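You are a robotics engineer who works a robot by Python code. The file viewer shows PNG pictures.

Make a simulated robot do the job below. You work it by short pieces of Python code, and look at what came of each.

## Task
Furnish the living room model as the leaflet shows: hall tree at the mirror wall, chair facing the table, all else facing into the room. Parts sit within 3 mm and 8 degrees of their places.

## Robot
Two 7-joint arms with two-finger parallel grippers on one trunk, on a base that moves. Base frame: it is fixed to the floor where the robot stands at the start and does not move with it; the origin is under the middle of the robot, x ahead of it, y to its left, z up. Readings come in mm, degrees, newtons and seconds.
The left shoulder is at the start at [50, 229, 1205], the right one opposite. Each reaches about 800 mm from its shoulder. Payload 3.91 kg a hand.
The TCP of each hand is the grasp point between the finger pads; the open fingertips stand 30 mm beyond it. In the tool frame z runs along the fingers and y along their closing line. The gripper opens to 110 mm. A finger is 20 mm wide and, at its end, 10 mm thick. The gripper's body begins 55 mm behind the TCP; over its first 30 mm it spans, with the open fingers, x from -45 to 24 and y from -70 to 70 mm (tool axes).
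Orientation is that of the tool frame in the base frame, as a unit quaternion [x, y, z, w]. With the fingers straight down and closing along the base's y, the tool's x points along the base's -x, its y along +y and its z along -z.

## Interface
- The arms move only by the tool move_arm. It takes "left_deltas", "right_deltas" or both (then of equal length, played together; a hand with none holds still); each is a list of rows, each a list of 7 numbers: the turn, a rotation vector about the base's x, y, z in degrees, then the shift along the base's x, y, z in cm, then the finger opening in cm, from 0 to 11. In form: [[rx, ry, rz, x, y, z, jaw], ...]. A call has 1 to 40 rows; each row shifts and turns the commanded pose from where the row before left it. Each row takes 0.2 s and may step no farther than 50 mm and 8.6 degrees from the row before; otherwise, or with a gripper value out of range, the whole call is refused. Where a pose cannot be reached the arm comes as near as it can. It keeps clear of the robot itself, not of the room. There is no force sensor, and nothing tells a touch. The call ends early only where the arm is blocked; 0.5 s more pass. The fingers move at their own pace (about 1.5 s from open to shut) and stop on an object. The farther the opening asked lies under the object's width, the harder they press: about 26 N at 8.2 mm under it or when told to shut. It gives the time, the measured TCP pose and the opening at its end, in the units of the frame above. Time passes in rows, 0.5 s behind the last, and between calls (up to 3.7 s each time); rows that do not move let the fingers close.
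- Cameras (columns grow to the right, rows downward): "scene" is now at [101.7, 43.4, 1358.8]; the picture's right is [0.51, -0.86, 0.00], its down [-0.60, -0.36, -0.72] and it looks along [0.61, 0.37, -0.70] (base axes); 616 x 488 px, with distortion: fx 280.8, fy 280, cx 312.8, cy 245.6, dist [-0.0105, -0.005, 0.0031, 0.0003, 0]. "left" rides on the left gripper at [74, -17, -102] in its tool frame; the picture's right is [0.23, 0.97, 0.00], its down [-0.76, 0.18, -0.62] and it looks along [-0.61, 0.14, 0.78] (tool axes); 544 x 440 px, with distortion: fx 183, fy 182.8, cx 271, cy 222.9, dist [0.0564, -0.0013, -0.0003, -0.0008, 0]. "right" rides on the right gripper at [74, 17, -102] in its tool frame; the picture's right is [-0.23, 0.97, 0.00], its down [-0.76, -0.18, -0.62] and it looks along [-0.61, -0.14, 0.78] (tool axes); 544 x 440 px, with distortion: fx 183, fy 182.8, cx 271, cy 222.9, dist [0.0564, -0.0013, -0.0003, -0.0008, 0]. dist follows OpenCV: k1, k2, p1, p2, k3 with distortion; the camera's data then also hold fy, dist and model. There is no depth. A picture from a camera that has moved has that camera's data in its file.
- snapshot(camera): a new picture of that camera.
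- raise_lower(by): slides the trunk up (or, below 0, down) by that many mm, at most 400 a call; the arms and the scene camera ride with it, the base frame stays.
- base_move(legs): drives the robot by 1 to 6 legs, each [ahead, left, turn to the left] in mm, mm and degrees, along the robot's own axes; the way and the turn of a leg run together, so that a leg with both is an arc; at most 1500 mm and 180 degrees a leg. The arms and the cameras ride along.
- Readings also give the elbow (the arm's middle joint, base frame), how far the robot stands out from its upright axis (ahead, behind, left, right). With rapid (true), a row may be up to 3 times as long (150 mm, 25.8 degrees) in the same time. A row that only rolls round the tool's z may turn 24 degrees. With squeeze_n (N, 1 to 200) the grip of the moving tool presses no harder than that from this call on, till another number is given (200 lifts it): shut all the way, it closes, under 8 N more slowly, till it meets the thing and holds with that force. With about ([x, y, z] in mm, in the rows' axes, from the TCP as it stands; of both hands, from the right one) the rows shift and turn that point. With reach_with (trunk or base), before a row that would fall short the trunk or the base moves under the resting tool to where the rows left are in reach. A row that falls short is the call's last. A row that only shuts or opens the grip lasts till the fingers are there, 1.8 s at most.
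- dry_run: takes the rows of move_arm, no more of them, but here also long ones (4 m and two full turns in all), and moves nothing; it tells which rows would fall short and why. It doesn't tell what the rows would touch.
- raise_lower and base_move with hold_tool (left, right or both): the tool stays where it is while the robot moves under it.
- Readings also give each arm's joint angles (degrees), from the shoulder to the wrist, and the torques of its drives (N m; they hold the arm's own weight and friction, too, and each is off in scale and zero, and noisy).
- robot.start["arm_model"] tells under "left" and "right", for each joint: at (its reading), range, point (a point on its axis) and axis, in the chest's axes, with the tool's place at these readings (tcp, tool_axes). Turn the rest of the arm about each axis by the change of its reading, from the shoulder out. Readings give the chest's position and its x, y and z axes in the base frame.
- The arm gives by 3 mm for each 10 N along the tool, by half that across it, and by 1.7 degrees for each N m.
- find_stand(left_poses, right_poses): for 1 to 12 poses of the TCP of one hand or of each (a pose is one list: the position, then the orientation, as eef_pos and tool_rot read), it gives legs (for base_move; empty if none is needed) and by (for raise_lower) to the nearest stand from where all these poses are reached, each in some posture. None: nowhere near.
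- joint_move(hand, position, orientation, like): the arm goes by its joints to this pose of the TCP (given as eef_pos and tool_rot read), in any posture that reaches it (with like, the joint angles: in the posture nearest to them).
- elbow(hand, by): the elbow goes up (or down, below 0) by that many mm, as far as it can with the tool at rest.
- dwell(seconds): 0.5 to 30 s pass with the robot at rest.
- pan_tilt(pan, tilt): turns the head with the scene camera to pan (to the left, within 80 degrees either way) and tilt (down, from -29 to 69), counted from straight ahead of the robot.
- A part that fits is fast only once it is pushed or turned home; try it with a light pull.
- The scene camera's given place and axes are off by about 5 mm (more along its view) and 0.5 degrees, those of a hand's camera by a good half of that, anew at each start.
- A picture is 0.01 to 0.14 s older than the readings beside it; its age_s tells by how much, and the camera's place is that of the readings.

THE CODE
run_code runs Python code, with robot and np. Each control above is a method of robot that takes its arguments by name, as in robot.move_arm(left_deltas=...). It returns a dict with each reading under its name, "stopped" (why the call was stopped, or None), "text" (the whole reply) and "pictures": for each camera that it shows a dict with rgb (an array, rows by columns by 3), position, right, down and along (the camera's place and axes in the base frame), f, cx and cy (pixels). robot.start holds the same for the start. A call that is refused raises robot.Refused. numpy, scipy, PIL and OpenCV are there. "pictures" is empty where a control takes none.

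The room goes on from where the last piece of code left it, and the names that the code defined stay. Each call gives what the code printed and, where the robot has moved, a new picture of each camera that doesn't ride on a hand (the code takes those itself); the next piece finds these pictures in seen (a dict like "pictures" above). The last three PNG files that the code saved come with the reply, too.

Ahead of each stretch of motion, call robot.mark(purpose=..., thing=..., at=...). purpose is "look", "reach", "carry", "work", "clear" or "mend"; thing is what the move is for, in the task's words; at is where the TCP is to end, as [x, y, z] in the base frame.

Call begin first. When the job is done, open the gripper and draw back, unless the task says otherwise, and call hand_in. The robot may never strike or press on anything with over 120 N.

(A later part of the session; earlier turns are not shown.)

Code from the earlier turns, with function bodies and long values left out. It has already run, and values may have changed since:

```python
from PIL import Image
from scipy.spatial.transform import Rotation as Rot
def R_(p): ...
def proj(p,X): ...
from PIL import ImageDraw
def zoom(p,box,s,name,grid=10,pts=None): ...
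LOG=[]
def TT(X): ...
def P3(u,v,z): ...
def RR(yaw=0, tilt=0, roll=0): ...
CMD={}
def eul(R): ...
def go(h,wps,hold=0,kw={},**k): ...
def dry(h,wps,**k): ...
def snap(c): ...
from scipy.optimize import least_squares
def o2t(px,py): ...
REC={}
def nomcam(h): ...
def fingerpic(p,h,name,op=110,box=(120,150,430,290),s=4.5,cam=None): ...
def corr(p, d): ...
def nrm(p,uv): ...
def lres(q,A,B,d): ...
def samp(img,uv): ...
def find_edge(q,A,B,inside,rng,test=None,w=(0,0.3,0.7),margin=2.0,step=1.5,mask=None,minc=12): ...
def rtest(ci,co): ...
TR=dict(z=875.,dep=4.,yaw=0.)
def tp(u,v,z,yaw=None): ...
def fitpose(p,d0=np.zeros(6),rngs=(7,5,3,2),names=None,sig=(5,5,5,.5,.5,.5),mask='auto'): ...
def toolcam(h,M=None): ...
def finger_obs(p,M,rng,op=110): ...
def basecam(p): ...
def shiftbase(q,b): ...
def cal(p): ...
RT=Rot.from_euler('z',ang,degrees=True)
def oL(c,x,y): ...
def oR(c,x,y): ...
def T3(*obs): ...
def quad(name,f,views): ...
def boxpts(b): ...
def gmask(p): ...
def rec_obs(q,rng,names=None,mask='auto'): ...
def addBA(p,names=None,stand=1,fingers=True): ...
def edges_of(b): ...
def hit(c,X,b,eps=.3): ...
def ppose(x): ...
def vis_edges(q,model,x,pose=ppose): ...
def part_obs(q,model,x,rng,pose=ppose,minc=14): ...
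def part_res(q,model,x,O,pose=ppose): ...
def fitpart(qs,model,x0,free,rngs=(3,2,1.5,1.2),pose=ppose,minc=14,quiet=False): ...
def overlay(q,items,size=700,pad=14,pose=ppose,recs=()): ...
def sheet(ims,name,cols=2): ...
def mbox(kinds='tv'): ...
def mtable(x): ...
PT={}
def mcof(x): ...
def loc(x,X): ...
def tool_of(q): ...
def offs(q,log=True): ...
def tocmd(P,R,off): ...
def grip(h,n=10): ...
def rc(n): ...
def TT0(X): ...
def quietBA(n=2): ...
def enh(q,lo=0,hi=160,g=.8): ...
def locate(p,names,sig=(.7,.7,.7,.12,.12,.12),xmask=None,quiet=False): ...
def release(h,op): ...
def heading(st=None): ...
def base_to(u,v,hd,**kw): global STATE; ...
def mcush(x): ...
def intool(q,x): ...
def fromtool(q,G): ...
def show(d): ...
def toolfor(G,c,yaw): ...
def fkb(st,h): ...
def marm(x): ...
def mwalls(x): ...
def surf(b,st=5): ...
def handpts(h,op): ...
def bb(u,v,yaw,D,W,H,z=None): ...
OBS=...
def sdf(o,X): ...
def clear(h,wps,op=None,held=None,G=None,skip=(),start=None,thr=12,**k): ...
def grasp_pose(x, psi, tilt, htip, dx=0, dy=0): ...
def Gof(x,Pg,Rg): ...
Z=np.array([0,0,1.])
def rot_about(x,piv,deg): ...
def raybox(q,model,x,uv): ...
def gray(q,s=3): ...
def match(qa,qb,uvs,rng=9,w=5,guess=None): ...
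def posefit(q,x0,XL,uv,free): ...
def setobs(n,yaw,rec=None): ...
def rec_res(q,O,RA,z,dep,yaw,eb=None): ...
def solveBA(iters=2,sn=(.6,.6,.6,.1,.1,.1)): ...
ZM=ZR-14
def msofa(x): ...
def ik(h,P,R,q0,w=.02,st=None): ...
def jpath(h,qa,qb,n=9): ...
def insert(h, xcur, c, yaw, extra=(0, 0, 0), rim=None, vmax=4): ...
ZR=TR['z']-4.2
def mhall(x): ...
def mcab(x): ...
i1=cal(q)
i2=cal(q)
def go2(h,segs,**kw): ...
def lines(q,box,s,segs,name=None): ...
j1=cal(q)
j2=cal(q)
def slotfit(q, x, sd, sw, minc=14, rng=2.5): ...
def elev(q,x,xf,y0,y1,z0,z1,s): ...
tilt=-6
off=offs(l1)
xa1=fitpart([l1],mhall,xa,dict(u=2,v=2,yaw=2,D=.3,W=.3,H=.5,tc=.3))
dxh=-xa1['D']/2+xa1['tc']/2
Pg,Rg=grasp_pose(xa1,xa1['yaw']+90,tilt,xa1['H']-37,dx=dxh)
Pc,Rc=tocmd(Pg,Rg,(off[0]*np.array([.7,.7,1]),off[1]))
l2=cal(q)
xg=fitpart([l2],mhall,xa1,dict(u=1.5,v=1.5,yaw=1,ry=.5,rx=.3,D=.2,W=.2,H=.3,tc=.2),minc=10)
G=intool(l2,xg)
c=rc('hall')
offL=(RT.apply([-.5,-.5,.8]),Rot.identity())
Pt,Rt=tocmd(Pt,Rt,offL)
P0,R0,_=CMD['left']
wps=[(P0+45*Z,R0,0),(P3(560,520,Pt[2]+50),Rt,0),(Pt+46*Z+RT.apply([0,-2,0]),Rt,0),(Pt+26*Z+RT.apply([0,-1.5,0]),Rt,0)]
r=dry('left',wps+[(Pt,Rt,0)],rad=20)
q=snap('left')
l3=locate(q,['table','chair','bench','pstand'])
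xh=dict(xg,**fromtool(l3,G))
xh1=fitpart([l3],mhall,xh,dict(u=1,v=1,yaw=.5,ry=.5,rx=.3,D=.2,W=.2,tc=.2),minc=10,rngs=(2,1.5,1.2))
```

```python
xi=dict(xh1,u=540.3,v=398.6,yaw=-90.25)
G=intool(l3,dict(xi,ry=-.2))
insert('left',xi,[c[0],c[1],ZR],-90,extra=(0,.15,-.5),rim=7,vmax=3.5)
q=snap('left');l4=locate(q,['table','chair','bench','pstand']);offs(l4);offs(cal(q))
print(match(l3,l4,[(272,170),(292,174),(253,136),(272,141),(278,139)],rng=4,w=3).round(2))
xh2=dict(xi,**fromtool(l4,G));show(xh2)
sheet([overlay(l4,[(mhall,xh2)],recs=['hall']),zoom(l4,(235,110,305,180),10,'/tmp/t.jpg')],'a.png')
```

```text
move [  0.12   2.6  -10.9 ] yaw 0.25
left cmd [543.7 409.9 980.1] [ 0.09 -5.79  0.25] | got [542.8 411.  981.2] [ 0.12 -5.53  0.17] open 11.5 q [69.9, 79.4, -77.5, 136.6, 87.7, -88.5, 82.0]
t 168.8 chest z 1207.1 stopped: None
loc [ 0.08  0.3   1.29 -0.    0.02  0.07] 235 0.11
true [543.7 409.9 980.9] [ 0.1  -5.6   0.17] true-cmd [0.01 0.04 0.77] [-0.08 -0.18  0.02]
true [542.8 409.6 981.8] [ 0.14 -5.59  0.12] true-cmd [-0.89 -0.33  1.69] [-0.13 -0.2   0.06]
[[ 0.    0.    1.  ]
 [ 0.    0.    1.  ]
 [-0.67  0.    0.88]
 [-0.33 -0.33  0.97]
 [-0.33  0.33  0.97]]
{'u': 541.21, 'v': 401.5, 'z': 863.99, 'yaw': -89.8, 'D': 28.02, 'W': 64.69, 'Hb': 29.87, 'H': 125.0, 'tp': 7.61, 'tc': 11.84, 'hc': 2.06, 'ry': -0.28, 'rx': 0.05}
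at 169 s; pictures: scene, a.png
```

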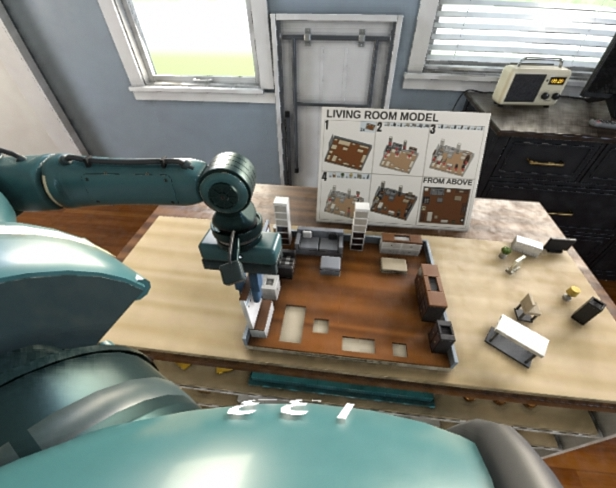

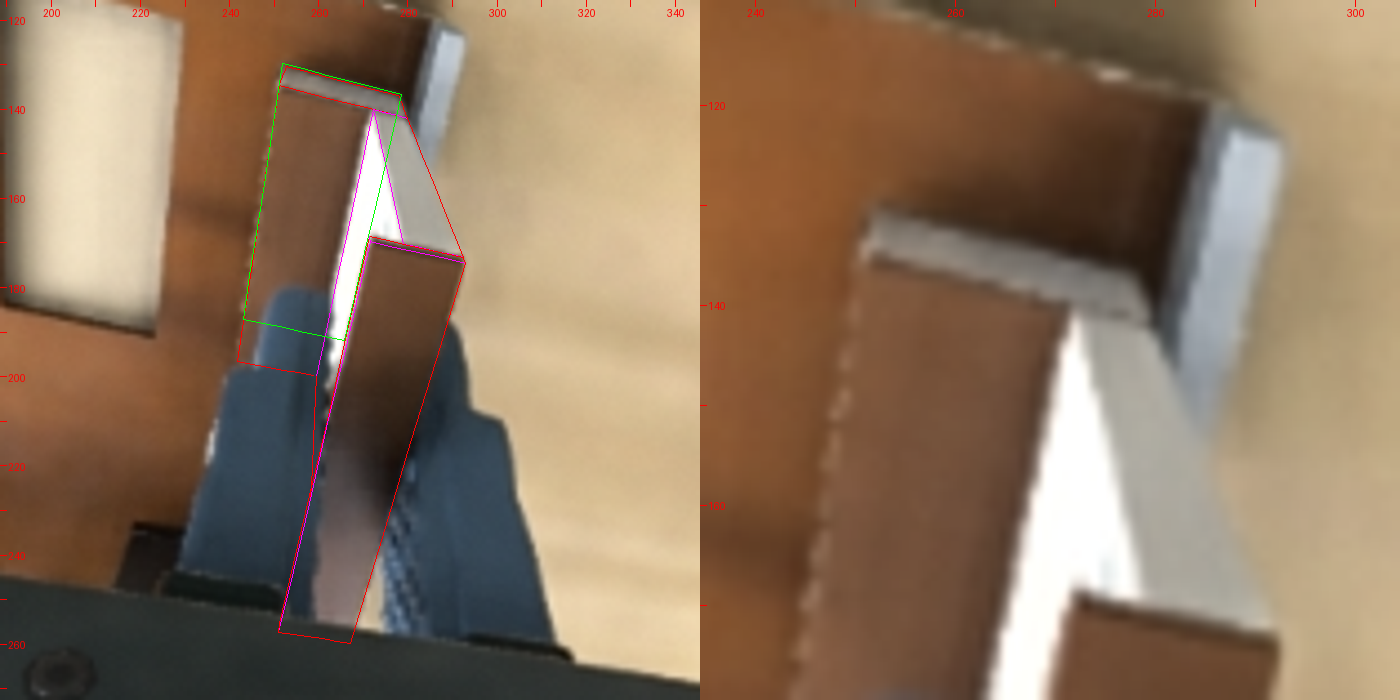

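```python
setobs('hall',-90)
def views(X,n=12,maxd=900,r=35,size=330,cams=('left','right','scene'),name='a.png',cols=4,ids=None,e=None):
    X=P3(*X);L=[]
    for p in LOG:
        if p['cam'] not in cams or (ids and p['id'] not in ids): continue
        try: q=cal(p)
        except Exception as ex: continue
        d=X-q['position'];zc=d@R_(q)[2]
        if zc<20: continue
        uv=proj(q,X)[0];h,w=p['rgb'].shape[:2]
        if not(8<uv[0]<w-8 and 8<uv[1]<h-8) or np.linalg.norm(d)/zc>2.3: continue
        if p['cam']!='scene' and not gmask(q)[int(uv[1]),int(uv[0])]==GM_OK: continue
        L.append((zc/q['f'],p['id'],q,uv,d))
    L.sort(key=lambda t:t[0]);ims=[]
    for s,i,q,uv,d in L[:n]:
        rr=int(r/s)+2;box=(int(uv[0])-rr,int(uv[1])-rr,int(uv[0])+rr,int(uv[1])+rr)
        im=zoom(q if e is None else enh(q,*e),box,size/(2*rr),'/tmp/t.jpg');dt=RT.inv().apply(-d)
        ImageDraw.Draw(im).text((60,size-14),'id%d %s az%.0f el%.0f %.2fmm/px'%(i,q['cam'],np.degrees(np.arctan2(dt[1],dt[0])),np.degrees(np.arcsin(dt[2]/np.linalg.norm(dt))),s),fill=(255,0,0));ims.append(im)
    sheet(ims,name,cols);print([(t[1],round(t[0],2)) for t in L])
GM_OK=gmask(l4)[20,270];print(GM_OK,gmask(l4)[400,270])
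views((809,431,865),n=16,cols=4,size=400)
```

```text
0 1
[(38, np.float64(0.98)), (37, np.float64(1.14)), (28, np.float64(1.15)), (27, np.float64(1.17)), (21, np.float64(1.17)), (24, np.float64(1.19)), (26, np.float64(1.19)), (32, np.float64(1.19)), (19, np.float64(1.2)), (31, np.float64(1.24)), (17, np.float64(1.3)), (43, np.float64(1.51)), (13, np.float64(2.56)), (7, np.float64(2.56)), (3, np.float64(2.56)), (36, np.float64(2.62)), (58, np.float64(2.63)), (63, np.float64(2.64)), (50, np.float64(2.64)), (48, np.float64(2.64)), (35, np.float64(2.64)), (25, np.float64(2.68)), (20, np.float64(2.68)), (18, np.float64(2.68)), (16, np.float64(2.68)), (34, np.float64(2.69)), (22, np.float64(2.76)), (0, np.float64(3.23))]
at 169 s; pictures: a.png
```

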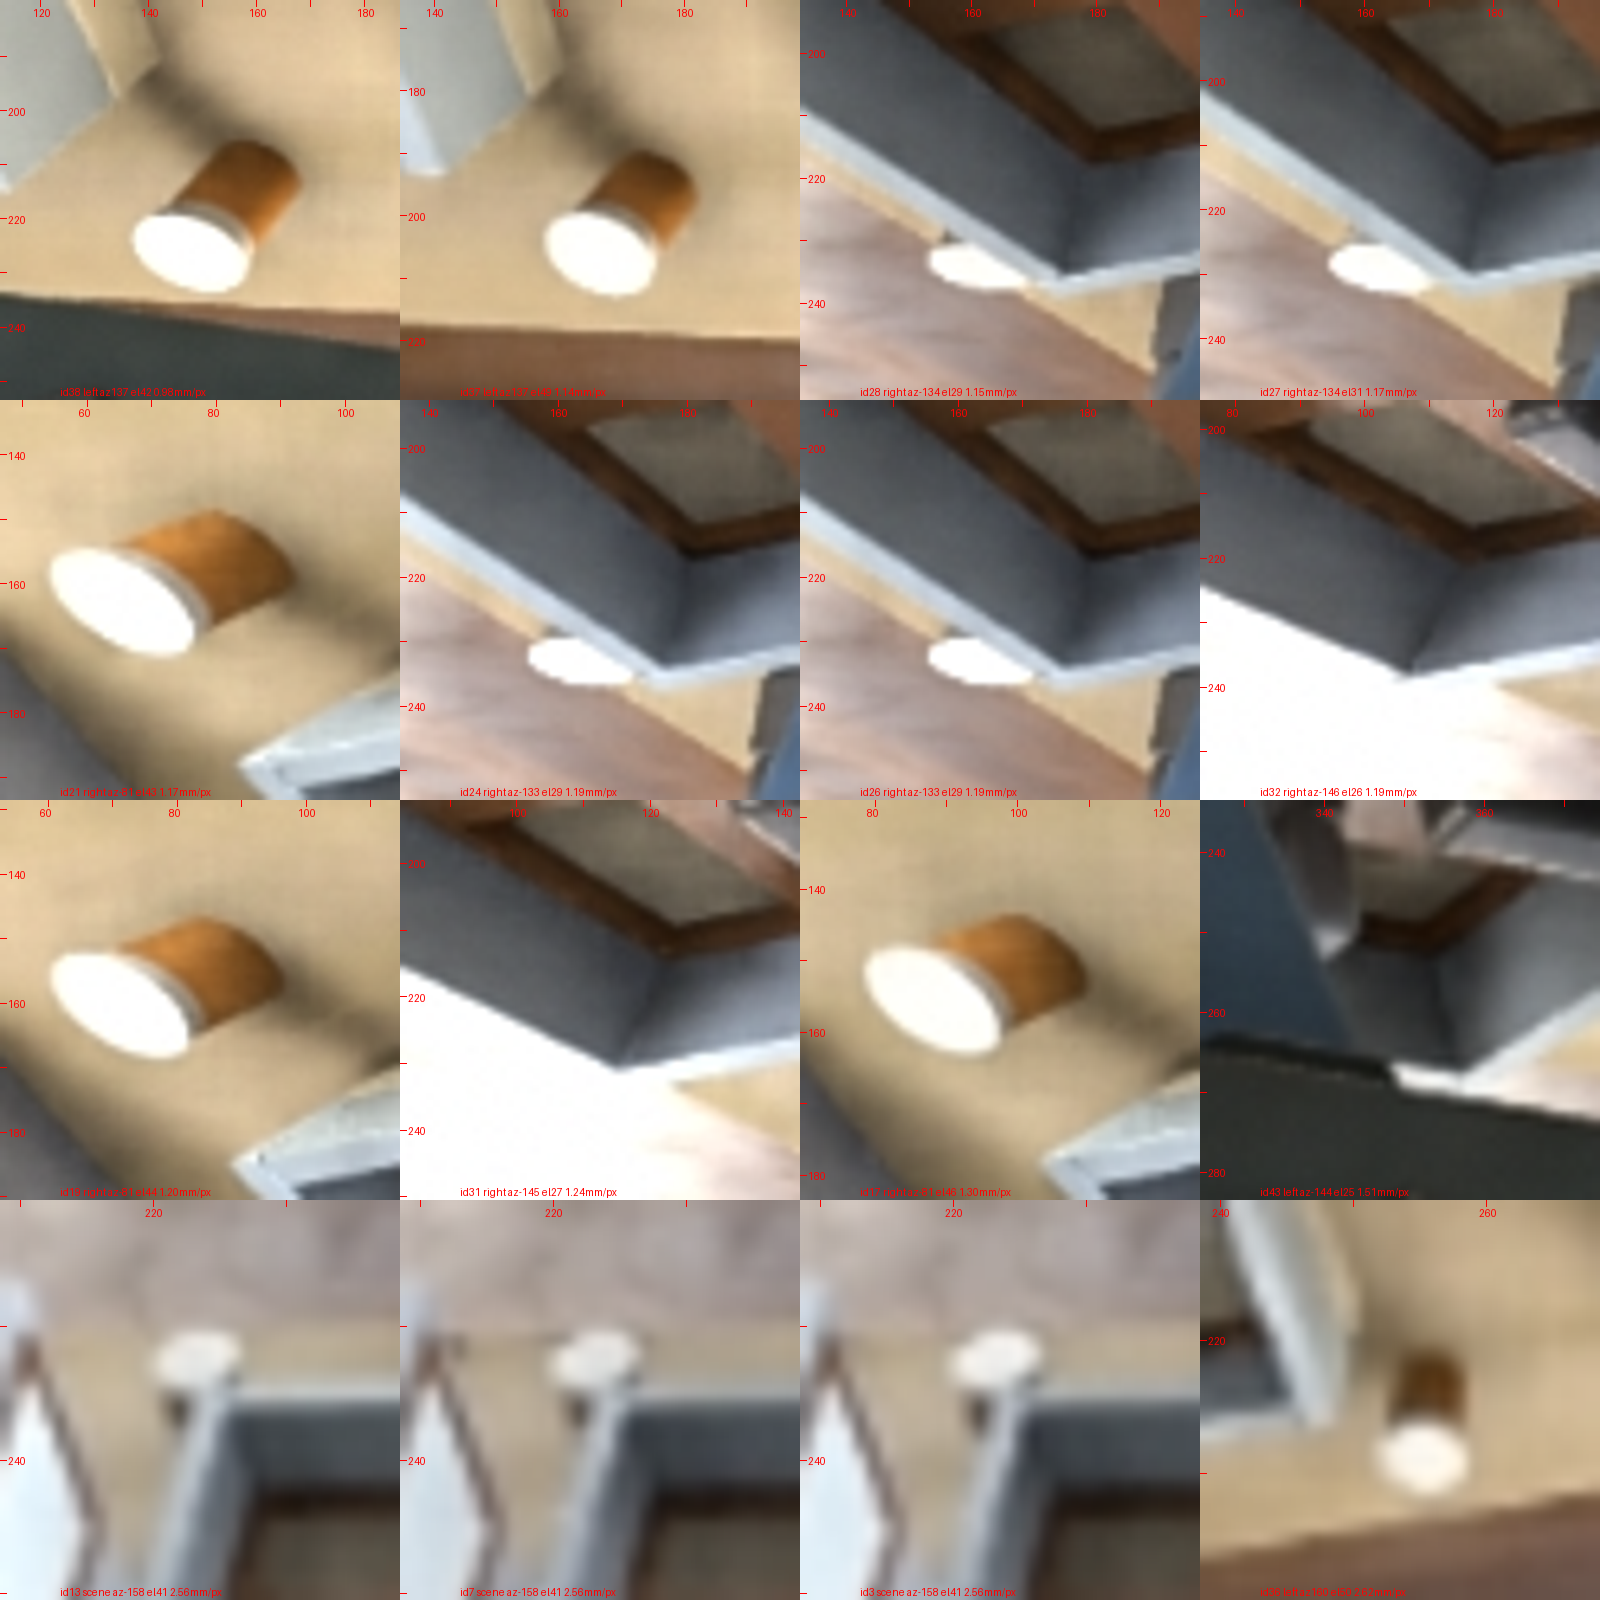

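```python
from scipy.ndimage import map_coordinates
def curve_pts(q,x,spec):
    # spec: list of ('ring',r,z,part) / ('side',r0,z0,r1,z1); returns list of 3D polylines
    P,R=ppose(dict(x,yaw=0));c=R.inv().apply(q['position']-P);az=np.arctan2(c[1],c[0]);out=[]
    for s in spec(x):
        if s[0]=='ring':
            a={'all':np.linspace(-np.pi,np.pi,36,endpoint=False),'near':np.linspace(-1.25,1.25,15),'far':np.pi+np.linspace(-1.4,1.4,16)}[s[3]]+az
            X=np.c_[s[1]*np.cos(a),s[1]*np.sin(a),np.full(len(a),s[2])];T=np.c_[-np.sin(a),np.cos(a),0*a];out.append((X,T))
        else:
            for sg in(1,-1):
                t=np.linspace(0,1,8);r=s[1]+(s[3]-s[1])*t;z=s[2]+(s[4]-s[2])*t
                k=(s[3]-s[1])/(s[4]-s[2]);a=az+sg*np.arccos(np.clip((r+k*(c[2]-z))/np.hypot(*c[:2]),-1,1))
                X=np.c_[r*np.cos(a),r*np.sin(a),z];out.append((X,np.c_[k*np.cos(a),k*np.sin(a),np.ones(8)]))
    X=np.vstack([o[0] for o in out]);T=np.vstack([o[1] for o in out])
    X=P+R.apply(X);T=R.apply(T);uv=proj(q,X);t=proj(q,X+.1*T)-uv;t/=np.linalg.norm(t,axis=1)[:,None]
    return uv,np.c_[-t[:,1],t[:,0]]
def edge_at(q,uv,n,rng,minc=12):
    s=np.arange(-rng-1,rng+1.01,.2);im=q['rgb'].astype(float)
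    XY=uv[:,None,:]+n[:,None,:]*s[None,:,None]
    V=np.stack([map_coordinates(im[...,k],[XY[...,1],XY[...,0]],order=1,mode='nearest') for k in range(3)],-1)
    g=np.linalg.norm(V[:,10:]-V[:,:-10],axis=-1);ss=s[5:-5];i=g.argmax(1);ok=(g.max(1)>minc)&(i>0)&(i<len(ss)-1)
    d=np.zeros(len(uv))
    for k in range(len(uv)):
        w=np.clip(g[k]-.8*g[k,i[k]],0,None)*(abs(ss-ss[i[k]])<1);d[k]=(w*ss).sum()/max(w.sum(),1e-9)
    if q['cam']!='scene':
        m=gmask(q) if q.get('mask') is None else q['mask'];I=np.clip(np.round(uv).astype(int),0,[543,439]);ok&=m[I[:,1],I[:,0]]==0
    return uv+n*d[:,None],ok
def fitcyl(qs,spec,x0,free,rngs=(3,2,1.5,1.2),minc=14):
    x=dict(x0);ks=list(free);sig=np.array([free[k] for k in ks]);v0=np.array([x.get(k,0) for k in ks],float);v=v0.copy()
    for rg in rngs:
        E=[edge_at(q,*curve_pts(q,x,spec),rg,minc) for q in qs]
        def res(v):
            y=dict(x,**dict(zip(ks,v)));o=[]
            for q,(e,ok) in zip(qs,E):
                uv,n=curve_pts(q,y,spec);o.append(((e-uv)*n).sum(1)[ok])
            return o
        def f(v):
            r=np.concatenate(res(v))/.3;return np.r_[np.sign(r)*np.sqrt(np.log1p(r*r))*.5,(v-v0)/sig]
        s=least_squares(f,v);v=s.x;x.update(zip(ks,map(float,v)))
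    sd=np.sqrt(np.diag(np.linalg.inv(s.jac.T@s.jac)))
    print({k:(round(x[k],1),round(float(e),1)) for k,e in zip(ks,sd)},[(len(r),round(float(np.median(abs(r))),2)) for r in res(v) if len(r)])
    return x
def ovcyl(q,spec,x,size=500,pad=10,extra=()):
    uv,n=curve_pts(q,x,spec);c=(uv.min(0)+uv.max(0))/2;r=(uv.max(0)-uv.min(0)).max()/2+pad
    box=tuple(int(round(t)) for t in(c[0]-r,c[1]-r));box=box+(box[0]+int(2*r),box[1]+int(2*r));s=size/int(2*r)
    im=zoom(q,box,s,'/tmp/t.jpg');d=ImageDraw.Draw(im)
    for p in (uv-box[:2]+.5)*s: d.ellipse([p[0]-1.5,p[1]-1.5,p[0]+1.5,p[1]+1.5],fill=(255,0,0))
    for L in extra:
        for i in range(len(L)): d.line([tuple(t) for t in (proj(q,np.linspace(L[i],L[(i+1)%len(L)],6))-box[:2]+.5)*s],fill=(0,255,0))
    return im
def scandle(x): return [('ring',x['R'],x['H'],'all'),('ring',x['r'],0,'near'),('side',x['r'],1,x['r'],x['H']-12)]
qs=[cal(LOG[i]) for i in(38,37,21,19,17)]
xc0=dict(u=809,v=431,z=ZM,yaw=0,R=8.5,r=7.5,H=26)
xcd=fitcyl(qs,scandle,xc0,dict(u=3,v=3,R=1,r=1,H=3),rngs=(4,3,2,1.5,1.2))
sheet([ovcyl(q,scandle,xcd) for q in qs],'a.png',3)
```

```text
{'u': (812.8, 0.1), 'v': (432.9, 0.1), 'R': (8.7, 0.1), 'r': (7.3, 0.1), 'H': (24.4, 0.1)} [(63, 0.39), (67, 0.08), (66, 0.41), (58, 0.4), (65, 0.26)]
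at 169 s; pictures: a.png
```

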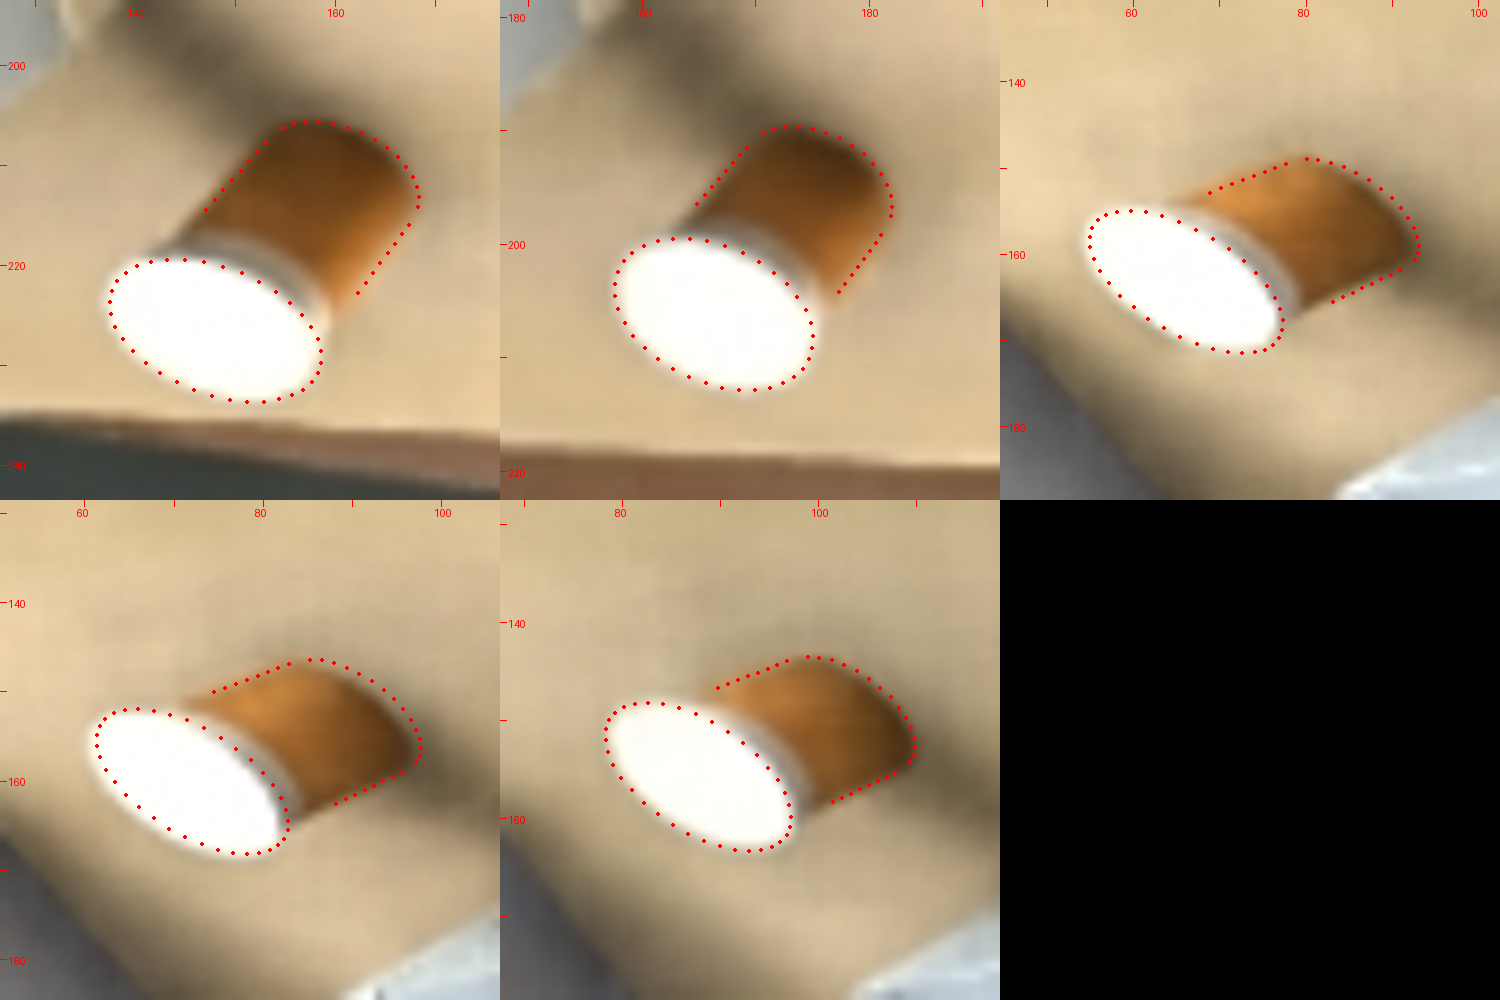

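```python
PT['candle']=xcd;OBS['candle'].update(u=xcd['u'],v=xcd['v'],D=17.4,W=17.4,H=24.5)
def slotov(q,x,sd,sw,deps,size=600,e=(0,230,.6)):
    P,R=ppose(x);C=np.array([[-sd/2,-sw/2],[sd/2,-sw/2],[sd/2,sw/2],[-sd/2,sw/2]])
    top=P+R.apply(np.c_[C,np.full(4,x['H'])]);uv=proj(q,top);c=uv.mean(0);r=int(np.abs(uv-c).max()+8);box=(int(c[0])-r,int(c[1])-r,int(c[0])+r,int(c[1])+r);s=size/(2*r)
    im=zoom(enh(q,*e),box,s,'/tmp/t.jpg');d=ImageDraw.Draw(im)
    for dep,col in zip([0]+list(deps),[(255,0,0),(0,255,0),(0,160,255),(255,0,255)]):
        for p in (proj(q,top-dep*Z)-box[:2]+.5)*s: d.ellipse([p[0]-3,p[1]-3,p[0]+3,p[1]+3],outline=col)
    return im
xe2=fitpart([j2],mbox('tvb'),PT['endt'],dict(u=2,v=2,yaw=1));xe1=fitpart([j1],mbox('tvb'),PT['endt'],dict(u=2,v=2,yaw=1))
xt1=fitpart([i1],mbox('tvb'),PT['tvstand'],dict(u=2,v=2,yaw=1));xt2=fitpart([i2],mbox('tvb'),PT['tvstand'],dict(u=2,v=2,yaw=1))
sheet([slotov(j2,xe2,16.6,16.6,(4,6,8)),slotov(j1,xe1,16.6,16.6,(4,6,8)),slotov(i1,xt1,15.1,34.8,(4,6,8)),slotov(j1,PT['tvstand'],15.1,34.8,(4,6,8),e=(0,120,.7))],'a.png',2)
```

```text
{'u': (821.6, 0.1), 'v': (733.4, 0.1), 'yaw': (-45.8, 0.3)} [(121, 0.17)]
{'u': (821.4, 0.1), 'v': (734.2, 0.1), 'yaw': (-45.9, 0.4)} [(121, 0.11)]
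{'u': (742.9, 0.3), 'v': (651.8, 0.1), 'yaw': (29.8, 0.4)} [(106, 0.21)]
{'u': (742.8, 0.2), 'v': (652.1, 0.1), 'yaw': (29.6, 0.3)} [(111, 0.18)]
at 169 s; pictures: a.png
```

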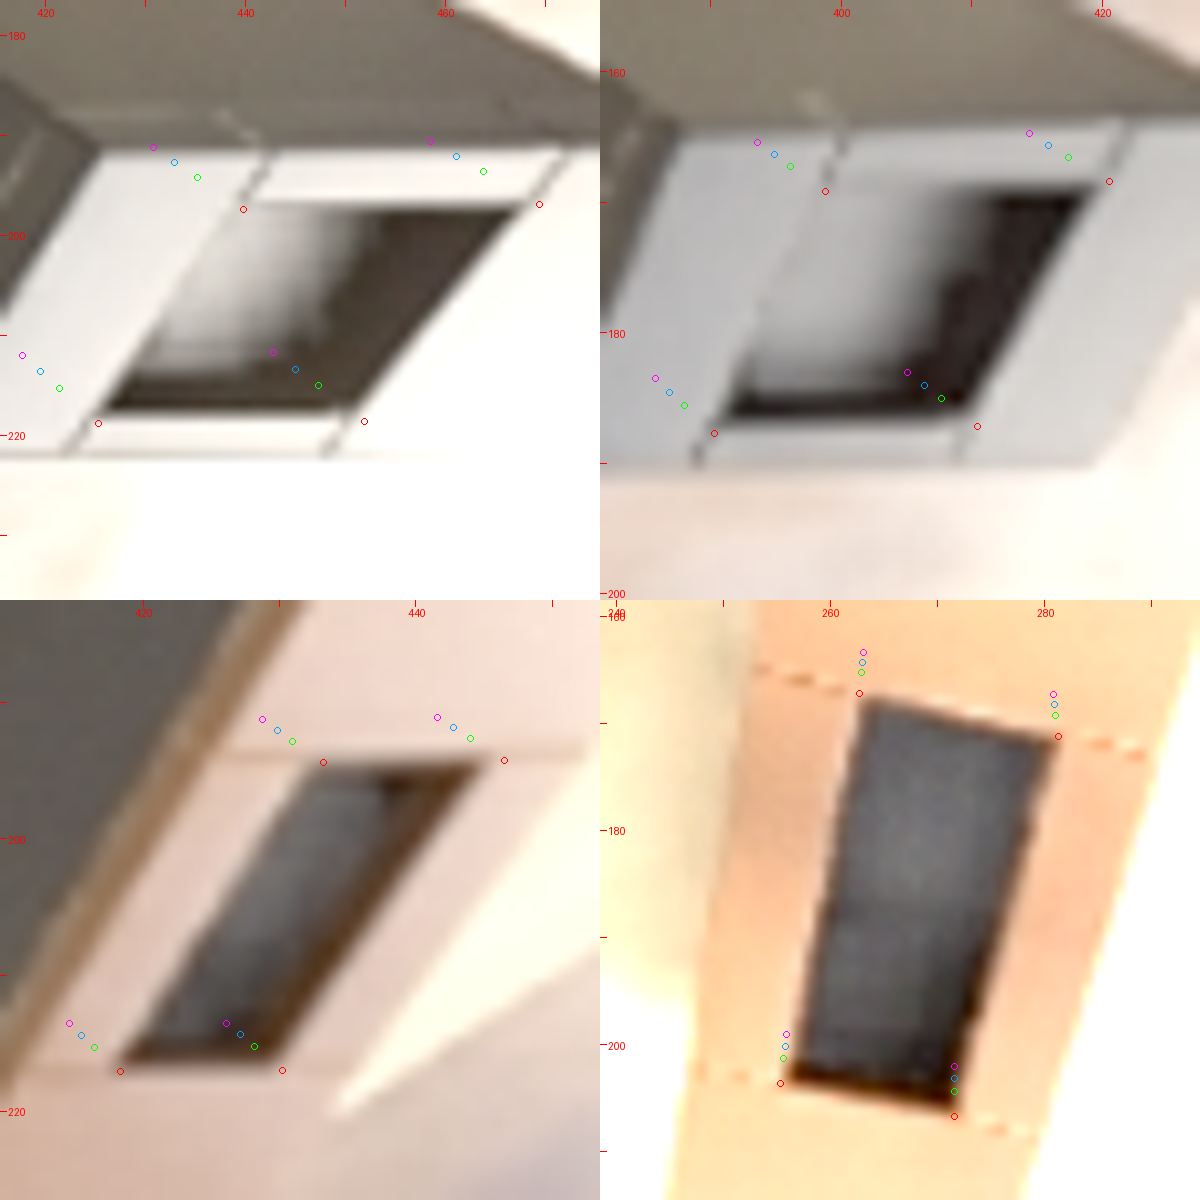

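```python
def near(h,P,R,op,skip=(),thr=25):
    best={}
    for pn,X in handpts(h,op).items():
        X=P+R.apply(X)
        for n,o in OBS.items():
            if n in skip: continue
            d=sdf(o,X).min()
            if d<thr: best[(pn,n)]=round(float(d),1)
    return best
def cgrasp(x,psi,tilt,hc,along):
    # finger centre line passes through the axis at height hc, tips 'along' mm beyond it
    Rt=RR(psi,tilt);return P3(x['u'],x['v'],x['z']+hc)+Rt.apply([0,0,along-30]),Rt
for psi in(-110,-125,-140):
  for tl in(12,18,24):
    Pg,Rg=cgrasp(xcd,psi,tl,22.6,12.5)
    qq,e=ik('left',Pg,Rg,np.array([70,60,-80,70,85,-85,psi+50.]))
    print(psi,tl,TT(Pg),near('left',Pg,Rg,32,skip=('candle',)),qq.round(),round(e,1))
```

```text
-110 12 [814.  436.3 889.9] {('finger', 'mat'): 8.3, ('finger', 'floor'): 4.8, ('finger', 'wallL'): 4.5, ('finger', 'wallB'): 4.9, ('finger', 'bookL'): 15.9, ('body', 'mirror'): 22.8, ('body', 'bookL'): 0.3} [ 66.  57. -76.  65.  93. -77. -80.] 0.0
-110 18 [814.6 438.  889.5] {('finger', 'mat'): 7.6, ('finger', 'floor'): 3.8, ('finger', 'wallL'): 3.6, ('finger', 'wallB'): 3.9, ('finger', 'bookL'): 14.9, ('body', 'bookL'): 8.3} [ 64.  57. -73.  61.  98. -77. -86.] 0.0
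-110 24 [815.2 439.6 888.8] {('finger', 'mat'): 7.1, ('finger', 'floor'): 3.1, ('finger', 'wallL'): 2.8, ('finger', 'wallB'): 3.1, ('finger', 'bookL'): 14.0, ('body', 'bookL'): 16.8} [ 62.  56. -69.  57. 103. -78. -91.] 0.0
-125 12 [814.8 435.9 889.9] {('finger', 'mat'): 8.3, ('finger', 'floor'): 9.1, ('finger', 'wallL'): 8.8, ('finger', 'wallB'): 9.4, ('finger', 'bookL'): 21.2, ('body', 'bookL'): 5.3} [ 67.  54. -76.  61.  93. -80. -96.] 0.0
-125 18 [815.9 437.3 889.5] {('finger', 'mat'): 7.6, ('finger', 'floor'): 8.2, ('finger', 'wallL'): 7.9, ('finger', 'wallB'): 8.4, ('finger', 'bookL'): 20.2, ('body', 'bookL'): 13.4} [  66.   53.  -73.   55.   98.  -83. -102.] 0.0
-125 24 [816.8 438.7 888.8] {('finger', 'mat'): 7.1, ('finger', 'floor'): 7.5, ('finger', 'wallL'): 7.2, ('finger', 'wallB'): 7.6, ('finger', 'bookL'): 19.4, ('body', 'bookL'): 22.1} [  65.   51.  -70.   48.  102.  -86. -108.] 0.0
-140 12 [815.5 435.2 889.9] {('finger', 'mat'): 8.3, ('finger', 'floor'): 14.4, ('finger', 'wallL'): 14.1, ('finger', 'wallB'): 14.6, ('body', 'bookL'): 7.7} [  68.   52.  -77.   57.   92.  -84. -112.] 0.0
-140 18 [816.9 436.3 889.5] {('finger', 'mat'): 7.6, ('finger', 'floor'): 13.6, ('finger', 'wallL'): 13.3, ('finger', 'wallB'): 13.8, ('finger', 'bookL'): 24.9, ('body', 'bookL'): 16.3} [  68.   49.  -74.   49.   96.  -88. -118.] 0.0
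-140 24 [818.2 437.4 888.8] {('finger', 'mat'): 7.1, ('finger', 'floor'): 13.0, ('finger', 'wallL'): 12.7, ('finger', 'wallB'): 13.1, ('finger', 'bookL'): 24.1} [  68.   45.  -72.   38.   99.  -92. -124.] 0.0
at 169 s; pictures: none, as the robot has not moved
```

```python
psi,tl=-140,20
Pg,Rg=cgrasp(xcd,psi,tl,22.6,12.5);Ph=Pg-Rg.apply([0,0,36])
P0,R0,_=CMD['left']
wps=[(P0+62*Z,R0,26),(P3(620,490,1045),RR(-35,0),32),(P3(790,505,1005),RR(-115,15),32),(Pg-Rg.apply([0,0,75]),Rg,32),(Ph,Rg,32)]
clear('left',wps,start=[P0,R0,26],thr=35,rad=24,v0=.3)
clear('left',[(Pg,Rg,32)],start=[Ph,Rg,32],thr=35)
r=dry('left',wps+[(Pg,Rg,30)],rad=24)
```

```text
23 rows; near: {('finger', 'hall'): (-10.0, 1), ('finger', 'wallL'): (25.4, 23), ('finger', 'wallB'): (26.1, 23), ('finger', 'candle'): (21.9, 23), ('body', 'bookL'): (31.5, 23)}
3 rows; near: {('finger', 'floor'): (13.4, 3), ('finger', 'wallL'): (13.1, 3), ('finger', 'wallB'): (13.6, 3), ('finger', 'candle'): (3.7, 3), ('body', 'bookL'): (19.2, 3), ('finger', 'mat'): (7.4, 3), ('finger', 'bookL'): (24.6, 3)}
24 every row is in reach
at 169 s; pictures: scene
```

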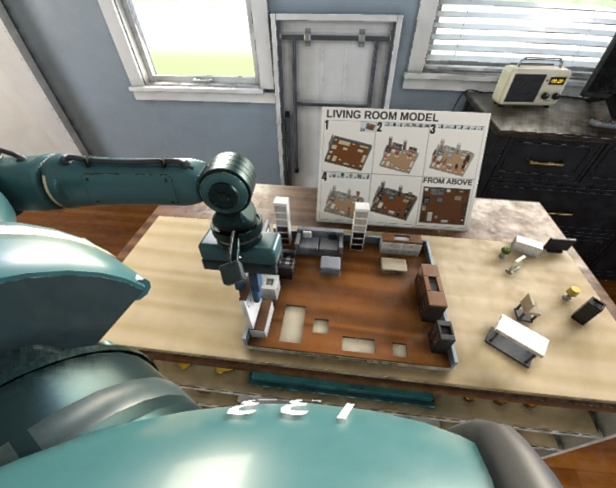

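```python
c=rc('hall')
OBS['hall']=dict(u=c[0],v=c[1]+8,yaw=-90,D=12,W=64.7,H=125,z=ZR);OBS['hallseat']=dict(u=c[0],v=c[1],yaw=-90,D=28,W=64.7,H=30,z=ZR)
wps[0]=(P0+68*Z,R0,26)
clear('left',wps,start=[P0,R0,26],thr=25,rad=24,v0=.3)
robot.mark(purpose='clear',thing='hall tree',at=list(map(float,P0+68*Z)))
release('left',26)
robot.mark(purpose='reach',thing='candle',at=list(map(float,Pg)))
go('left',wps,rad=24,v0=.3)
q=snap('left');m1=cal(q);off=offs(m1)
xc1=fitcyl([m1],scandle,xcd,dict(u=2,v=2,R=.5,r=.5,H=.5))
sheet([ovcyl(m1,scandle,xc1,700),Image.fromarray(q['rgb']).resize((870,704))],'a.png')
```

```text
23 rows; near: {('finger', 'hall'): (6.0, 1), ('finger', 'candle'): (21.9, 23)}
left cmd [543.7 409.9 980.1] [ 0.09 -5.79  0.25] | got [542.5 411.  980.8] [ 0.36 -5.63  0.31] open 26.3 q [69.7, 79.4, -77.7, 136.6, 87.6, -88.4, 82.1]
t 169.4 chest z 1207.0 stopped: None
left cmd [826.8 444.6 923.1] [-140.   20.    0.] | got [828.4 443.4 922.7] [-1.4004e+02  2.0040e+01  6.0000e-02] open 32.5 q [72.5, 48.4, -76.0, 44.4, 98.7, -92.5, -120.4]
t 174.6 chest z 1206.7 stopped: None
true [827.8 443.1 923.2] [-1.3996e+02  2.0020e+01 -1.0000e-02] true-cmd [ 1.05 -1.51  0.08] [-0.01  0.02  0.03]
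{'u': (813.8, 0.3), 'v': (431.2, 0.3), 'R': (8.7, 0.2), 'r': (7.3, 0.2), 'H': (24.1, 0.4)} [(53, 0.14)]
at 175 s; pictures: scene, a.png
```

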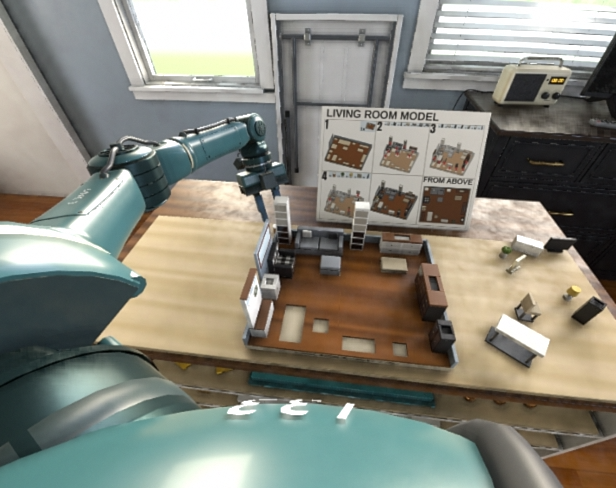

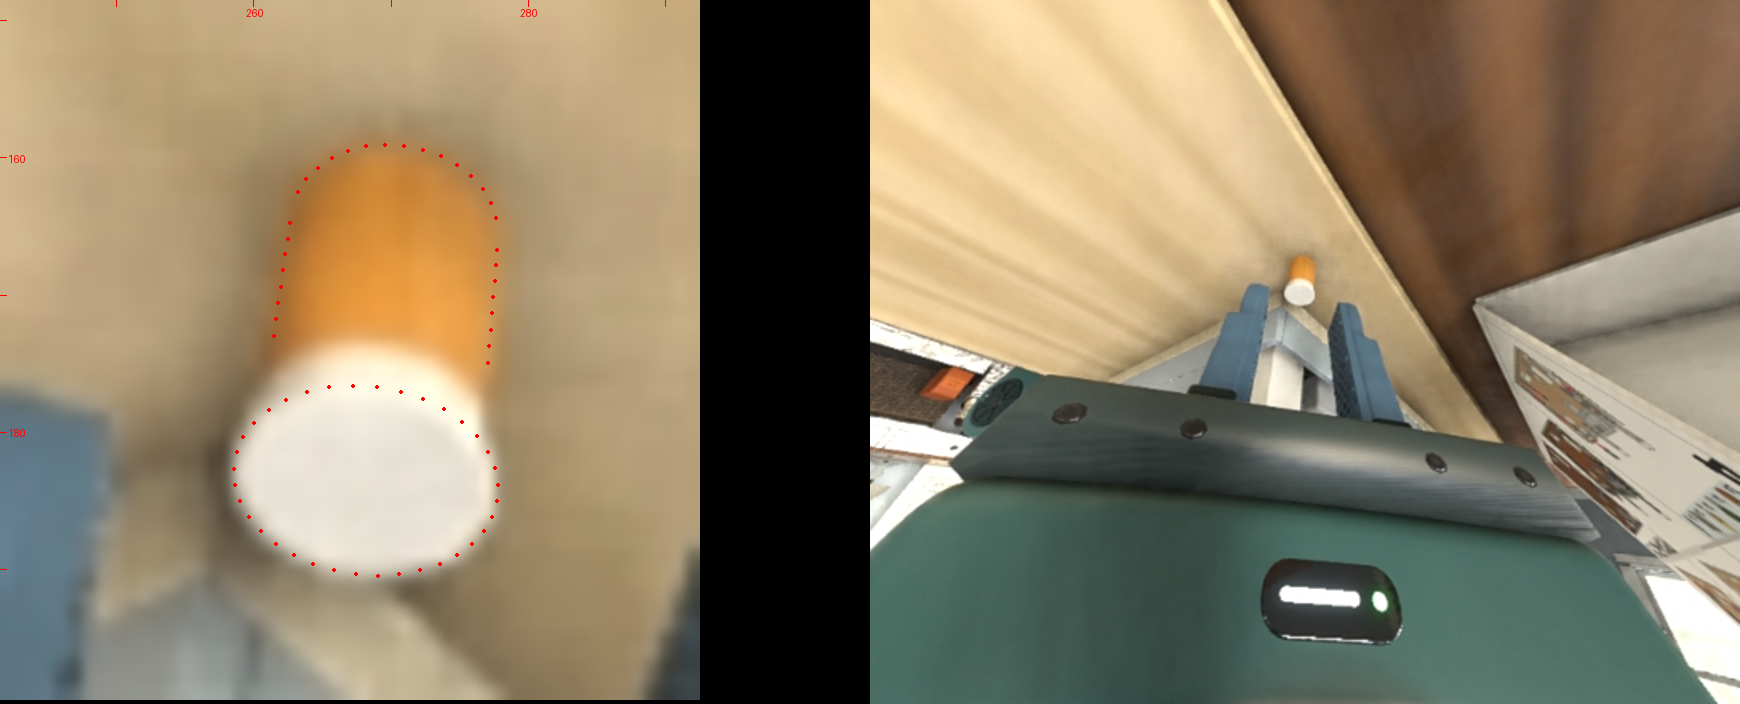

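```python
Pg,Rg=cgrasp(xc1,psi,tl,21.8,11.5)
Pc,Rc=tocmd(Pg,Rg,off)
robot.mark(purpose='reach',thing='candle',at=list(map(float,Pg)))
go('left',[(Pc,Rc,28)],vmax=16)
grip('left',16)
q=snap('left');m2=cal(q);off2=offs(m2)
xc2=fitcyl([m2],scandle,xc1,dict(u=1.5,v=1.5,R=.2,r=.3,H=.3,ry=1,rx=1))
GC=intool(m2,dict(xc2,yaw=0));print(GC[0].round(2))
sheet([ovcyl(m2,scandle,xc2,700,pad=16),Image.fromarray(q['rgb']).resize((870,704))],'a.png')
```

```text
left cmd [817.6 436.8 889.3] [-1.4004e+02  1.9980e+01  1.0000e-02] | got [818.1 437.4 889.4] [-1.4004e+02  2.0040e+01  6.0000e-02] open 28.4 q [68.5, 48.0, -75.5, 45.8, 98.5, -88.7, -119.8]
t 175.8 chest z 1206.7 stopped: None
left cmd [817.6 436.8 889.3] [-1.4004e+02  1.9980e+01  1.0000e-02] | got [818.2 437.3 889.4] [-1.4004e+02  2.0040e+01  6.0000e-02] open 15.5 q [68.5, 48.0, -75.5, 45.8, 98.5, -88.7, -119.8]
t 176.9 chest z 1206.7 stopped: None
true [817.6 436.6 890.1] [-1.3996e+02  2.0060e+01  2.0000e-02] true-cmd [-0.01 -0.23  0.77] [-0.06  0.05  0.08]
{'u': (812.3, 0.3), 'v': (431.1, 0.3), 'R': (8.6, 0.2), 'r': (7.3, 0.2), 'H': (24.1, 0.2), 'ry': (-0.3, 0.9), 'rx': (0.2, 0.9)} [(28, 0.12)]
[ 6.63  0.81 40.04]
at 177 s; pictures: scene, a.png
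```

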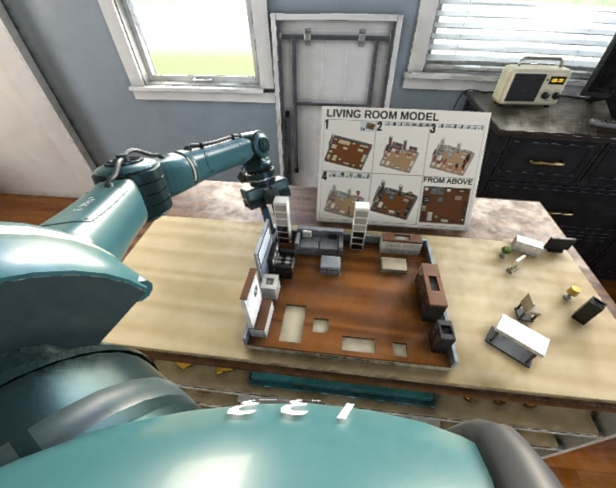

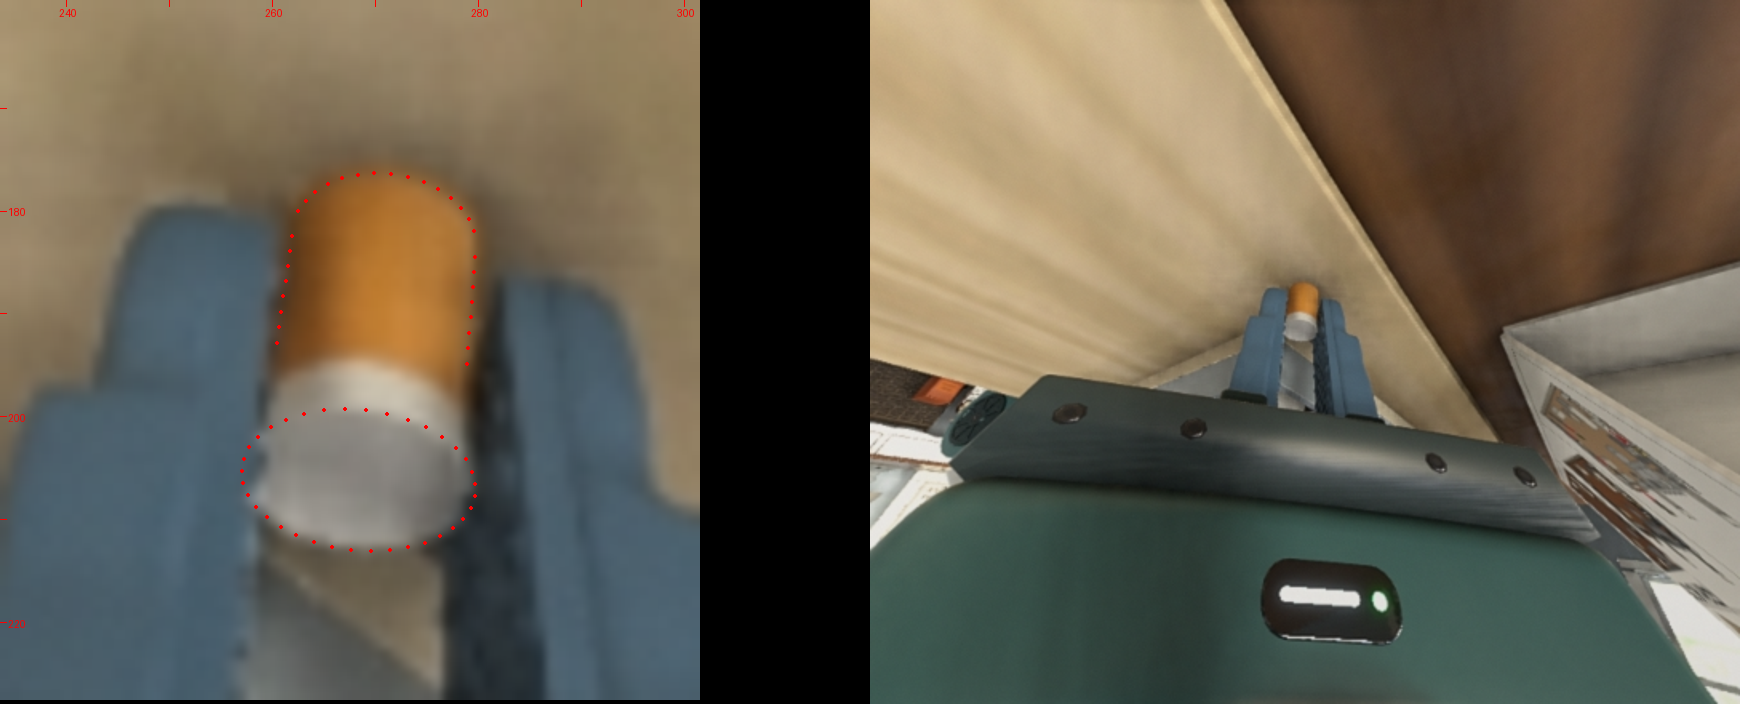

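```python
P0,R0,_=CMD['left']
wps=[(P0-R0.apply([0,0,120]),R0,0),(P3(835,435,1075),RR(-128,20),0),(P3(795,365,1090),RR(-115,20),0)]
clear('left',wps,op=16,held='candle',G=GC,thr=45,rad=35,v0=.2)
r=dry('left',wps,rad=35);assert 'every row' in r['text']
robot.mark(purpose='carry',thing='candle',at=list(map(float,wps[-1][0])))
go('left',wps,rad=35,v0=.2)
q=snap('left');m3=cal(q)
print(match(m2,m3,[(268,196),(268,210)],rng=4,w=5).round(2))
sheet([zoom(m2,(235,160,305,230),8,'/tmp/t.jpg'),zoom(m3,(235,160,305,230),8,'/tmp/t.jpg')],'a.png')
```

```text
10 rows; near: {('finger', 'mat'): (9.8, 1), ('finger', 'floor'): (10.9, 1), ('finger', 'wallL'): (10.7, 1), ('finger', 'wallB'): (11.5, 1), ('finger', 'bookL'): (24.1, 1), ('body', 'bookL'): (20.2, 1), ('held', 'mat'): (1.5, 1), ('held', 'floor'): (13.7, 1), ('held', 'wallL'): (13.7, 1), ('held', 'wallB'): (14.6, 1), ('held', 'bookL'): (25.5, 1)}
9 every row is in reach
left cmd [ 795.  365. 1090.] [-115.   20.    0.] | got [ 795.1  365.3 1090.2] [-115.     20.03    0.  ] open 15.5 q [86.7, 54.6, -72.3, 70.8, 102.6, -97.7, -71.1]
t 179.5 chest z 1206.2 stopped: None
[[ 1.   -0.33  0.97]
 [-4.   -0.67  0.81]]
at 180 s; pictures: scene, a.png
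```

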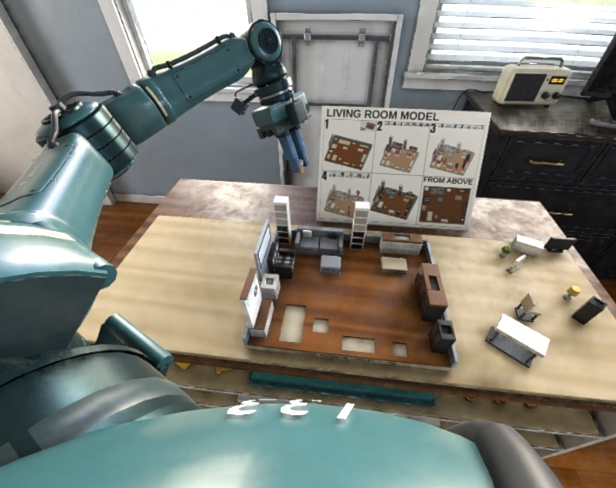

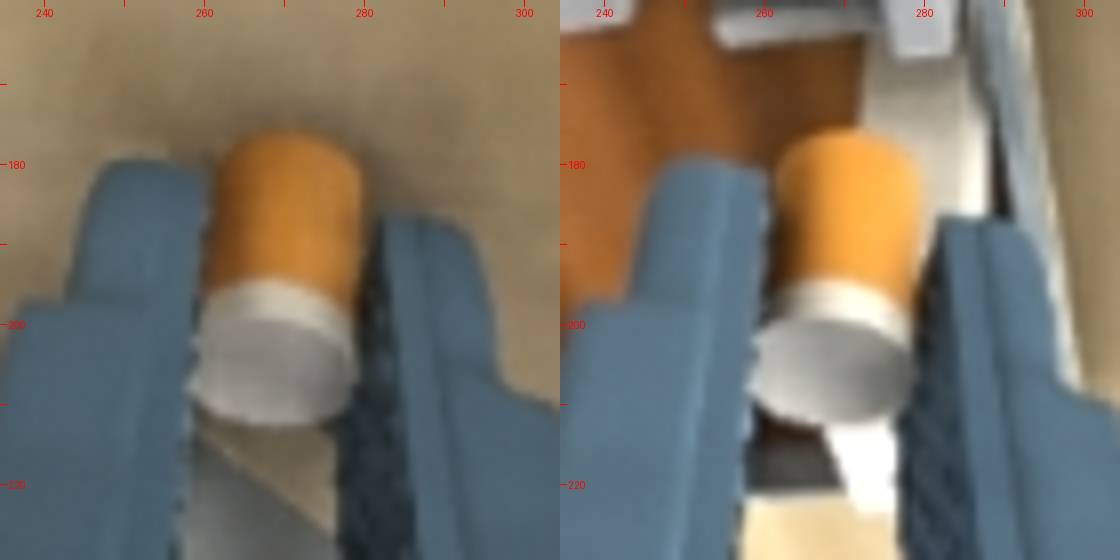

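```python
del OBS['candle']
robot.mark(purpose='reach',thing='table',at=list(map(float,P3(553,-68,900))))
base_to(165,145,25)
STATE=robot.pan_tilt(pan=-16,tilt=45)
q=snap('right');n0=cal(q);offs(n0)
n0l=locate(q,['table','chair','bench','pstand'],sig=(1.5,1.5,1.5,.2,.2,.2));offs(n0l)
s=snap('scene')
Image.fromarray(q['rgb']).resize((1088,880),Image.BICUBIC).save('a.png')
```

```text
leg [   0.2 -135.8   50.1] base [163.9 143.9   0. ] 25.16
left cmd [ 498.8  684.9 1090. ] [-64.75  20.     0.  ] | got [ 499.4  686.1 1089.4] [-64.64  20.    -0.18] open 15.5 q [86.7, 54.6, -72.3, 70.8, 102.6, -97.7, -71.1]
right cmd [ 580.1  -40.9 1090. ] [-44.94  -0.     0.  ] | got [ 580.4  -44.1 1090.4] [-44.98  -0.06   0.22] open 95.5 q [78.4, 89.0, -61.2, 132.4, -78.3, 102.5, -65.2]
t 182.4 chest z 1205.1 stopped: None
true [ 580.2  -44.3 1090.4] [-44.95  -0.16   0.17] true-cmd [ 0.09 -3.37  0.43] [ 0.23 -0.   -0.01]
loc [0. 0. 0. 0. 0. 0.] 0 nan
true [ 580.2  -44.3 1090.4] [-44.95  -0.16   0.17] true-cmd [ 0.09 -3.37  0.43] [ 0.23 -0.   -0.01]
at 184 s; pictures: scene, a.png
```

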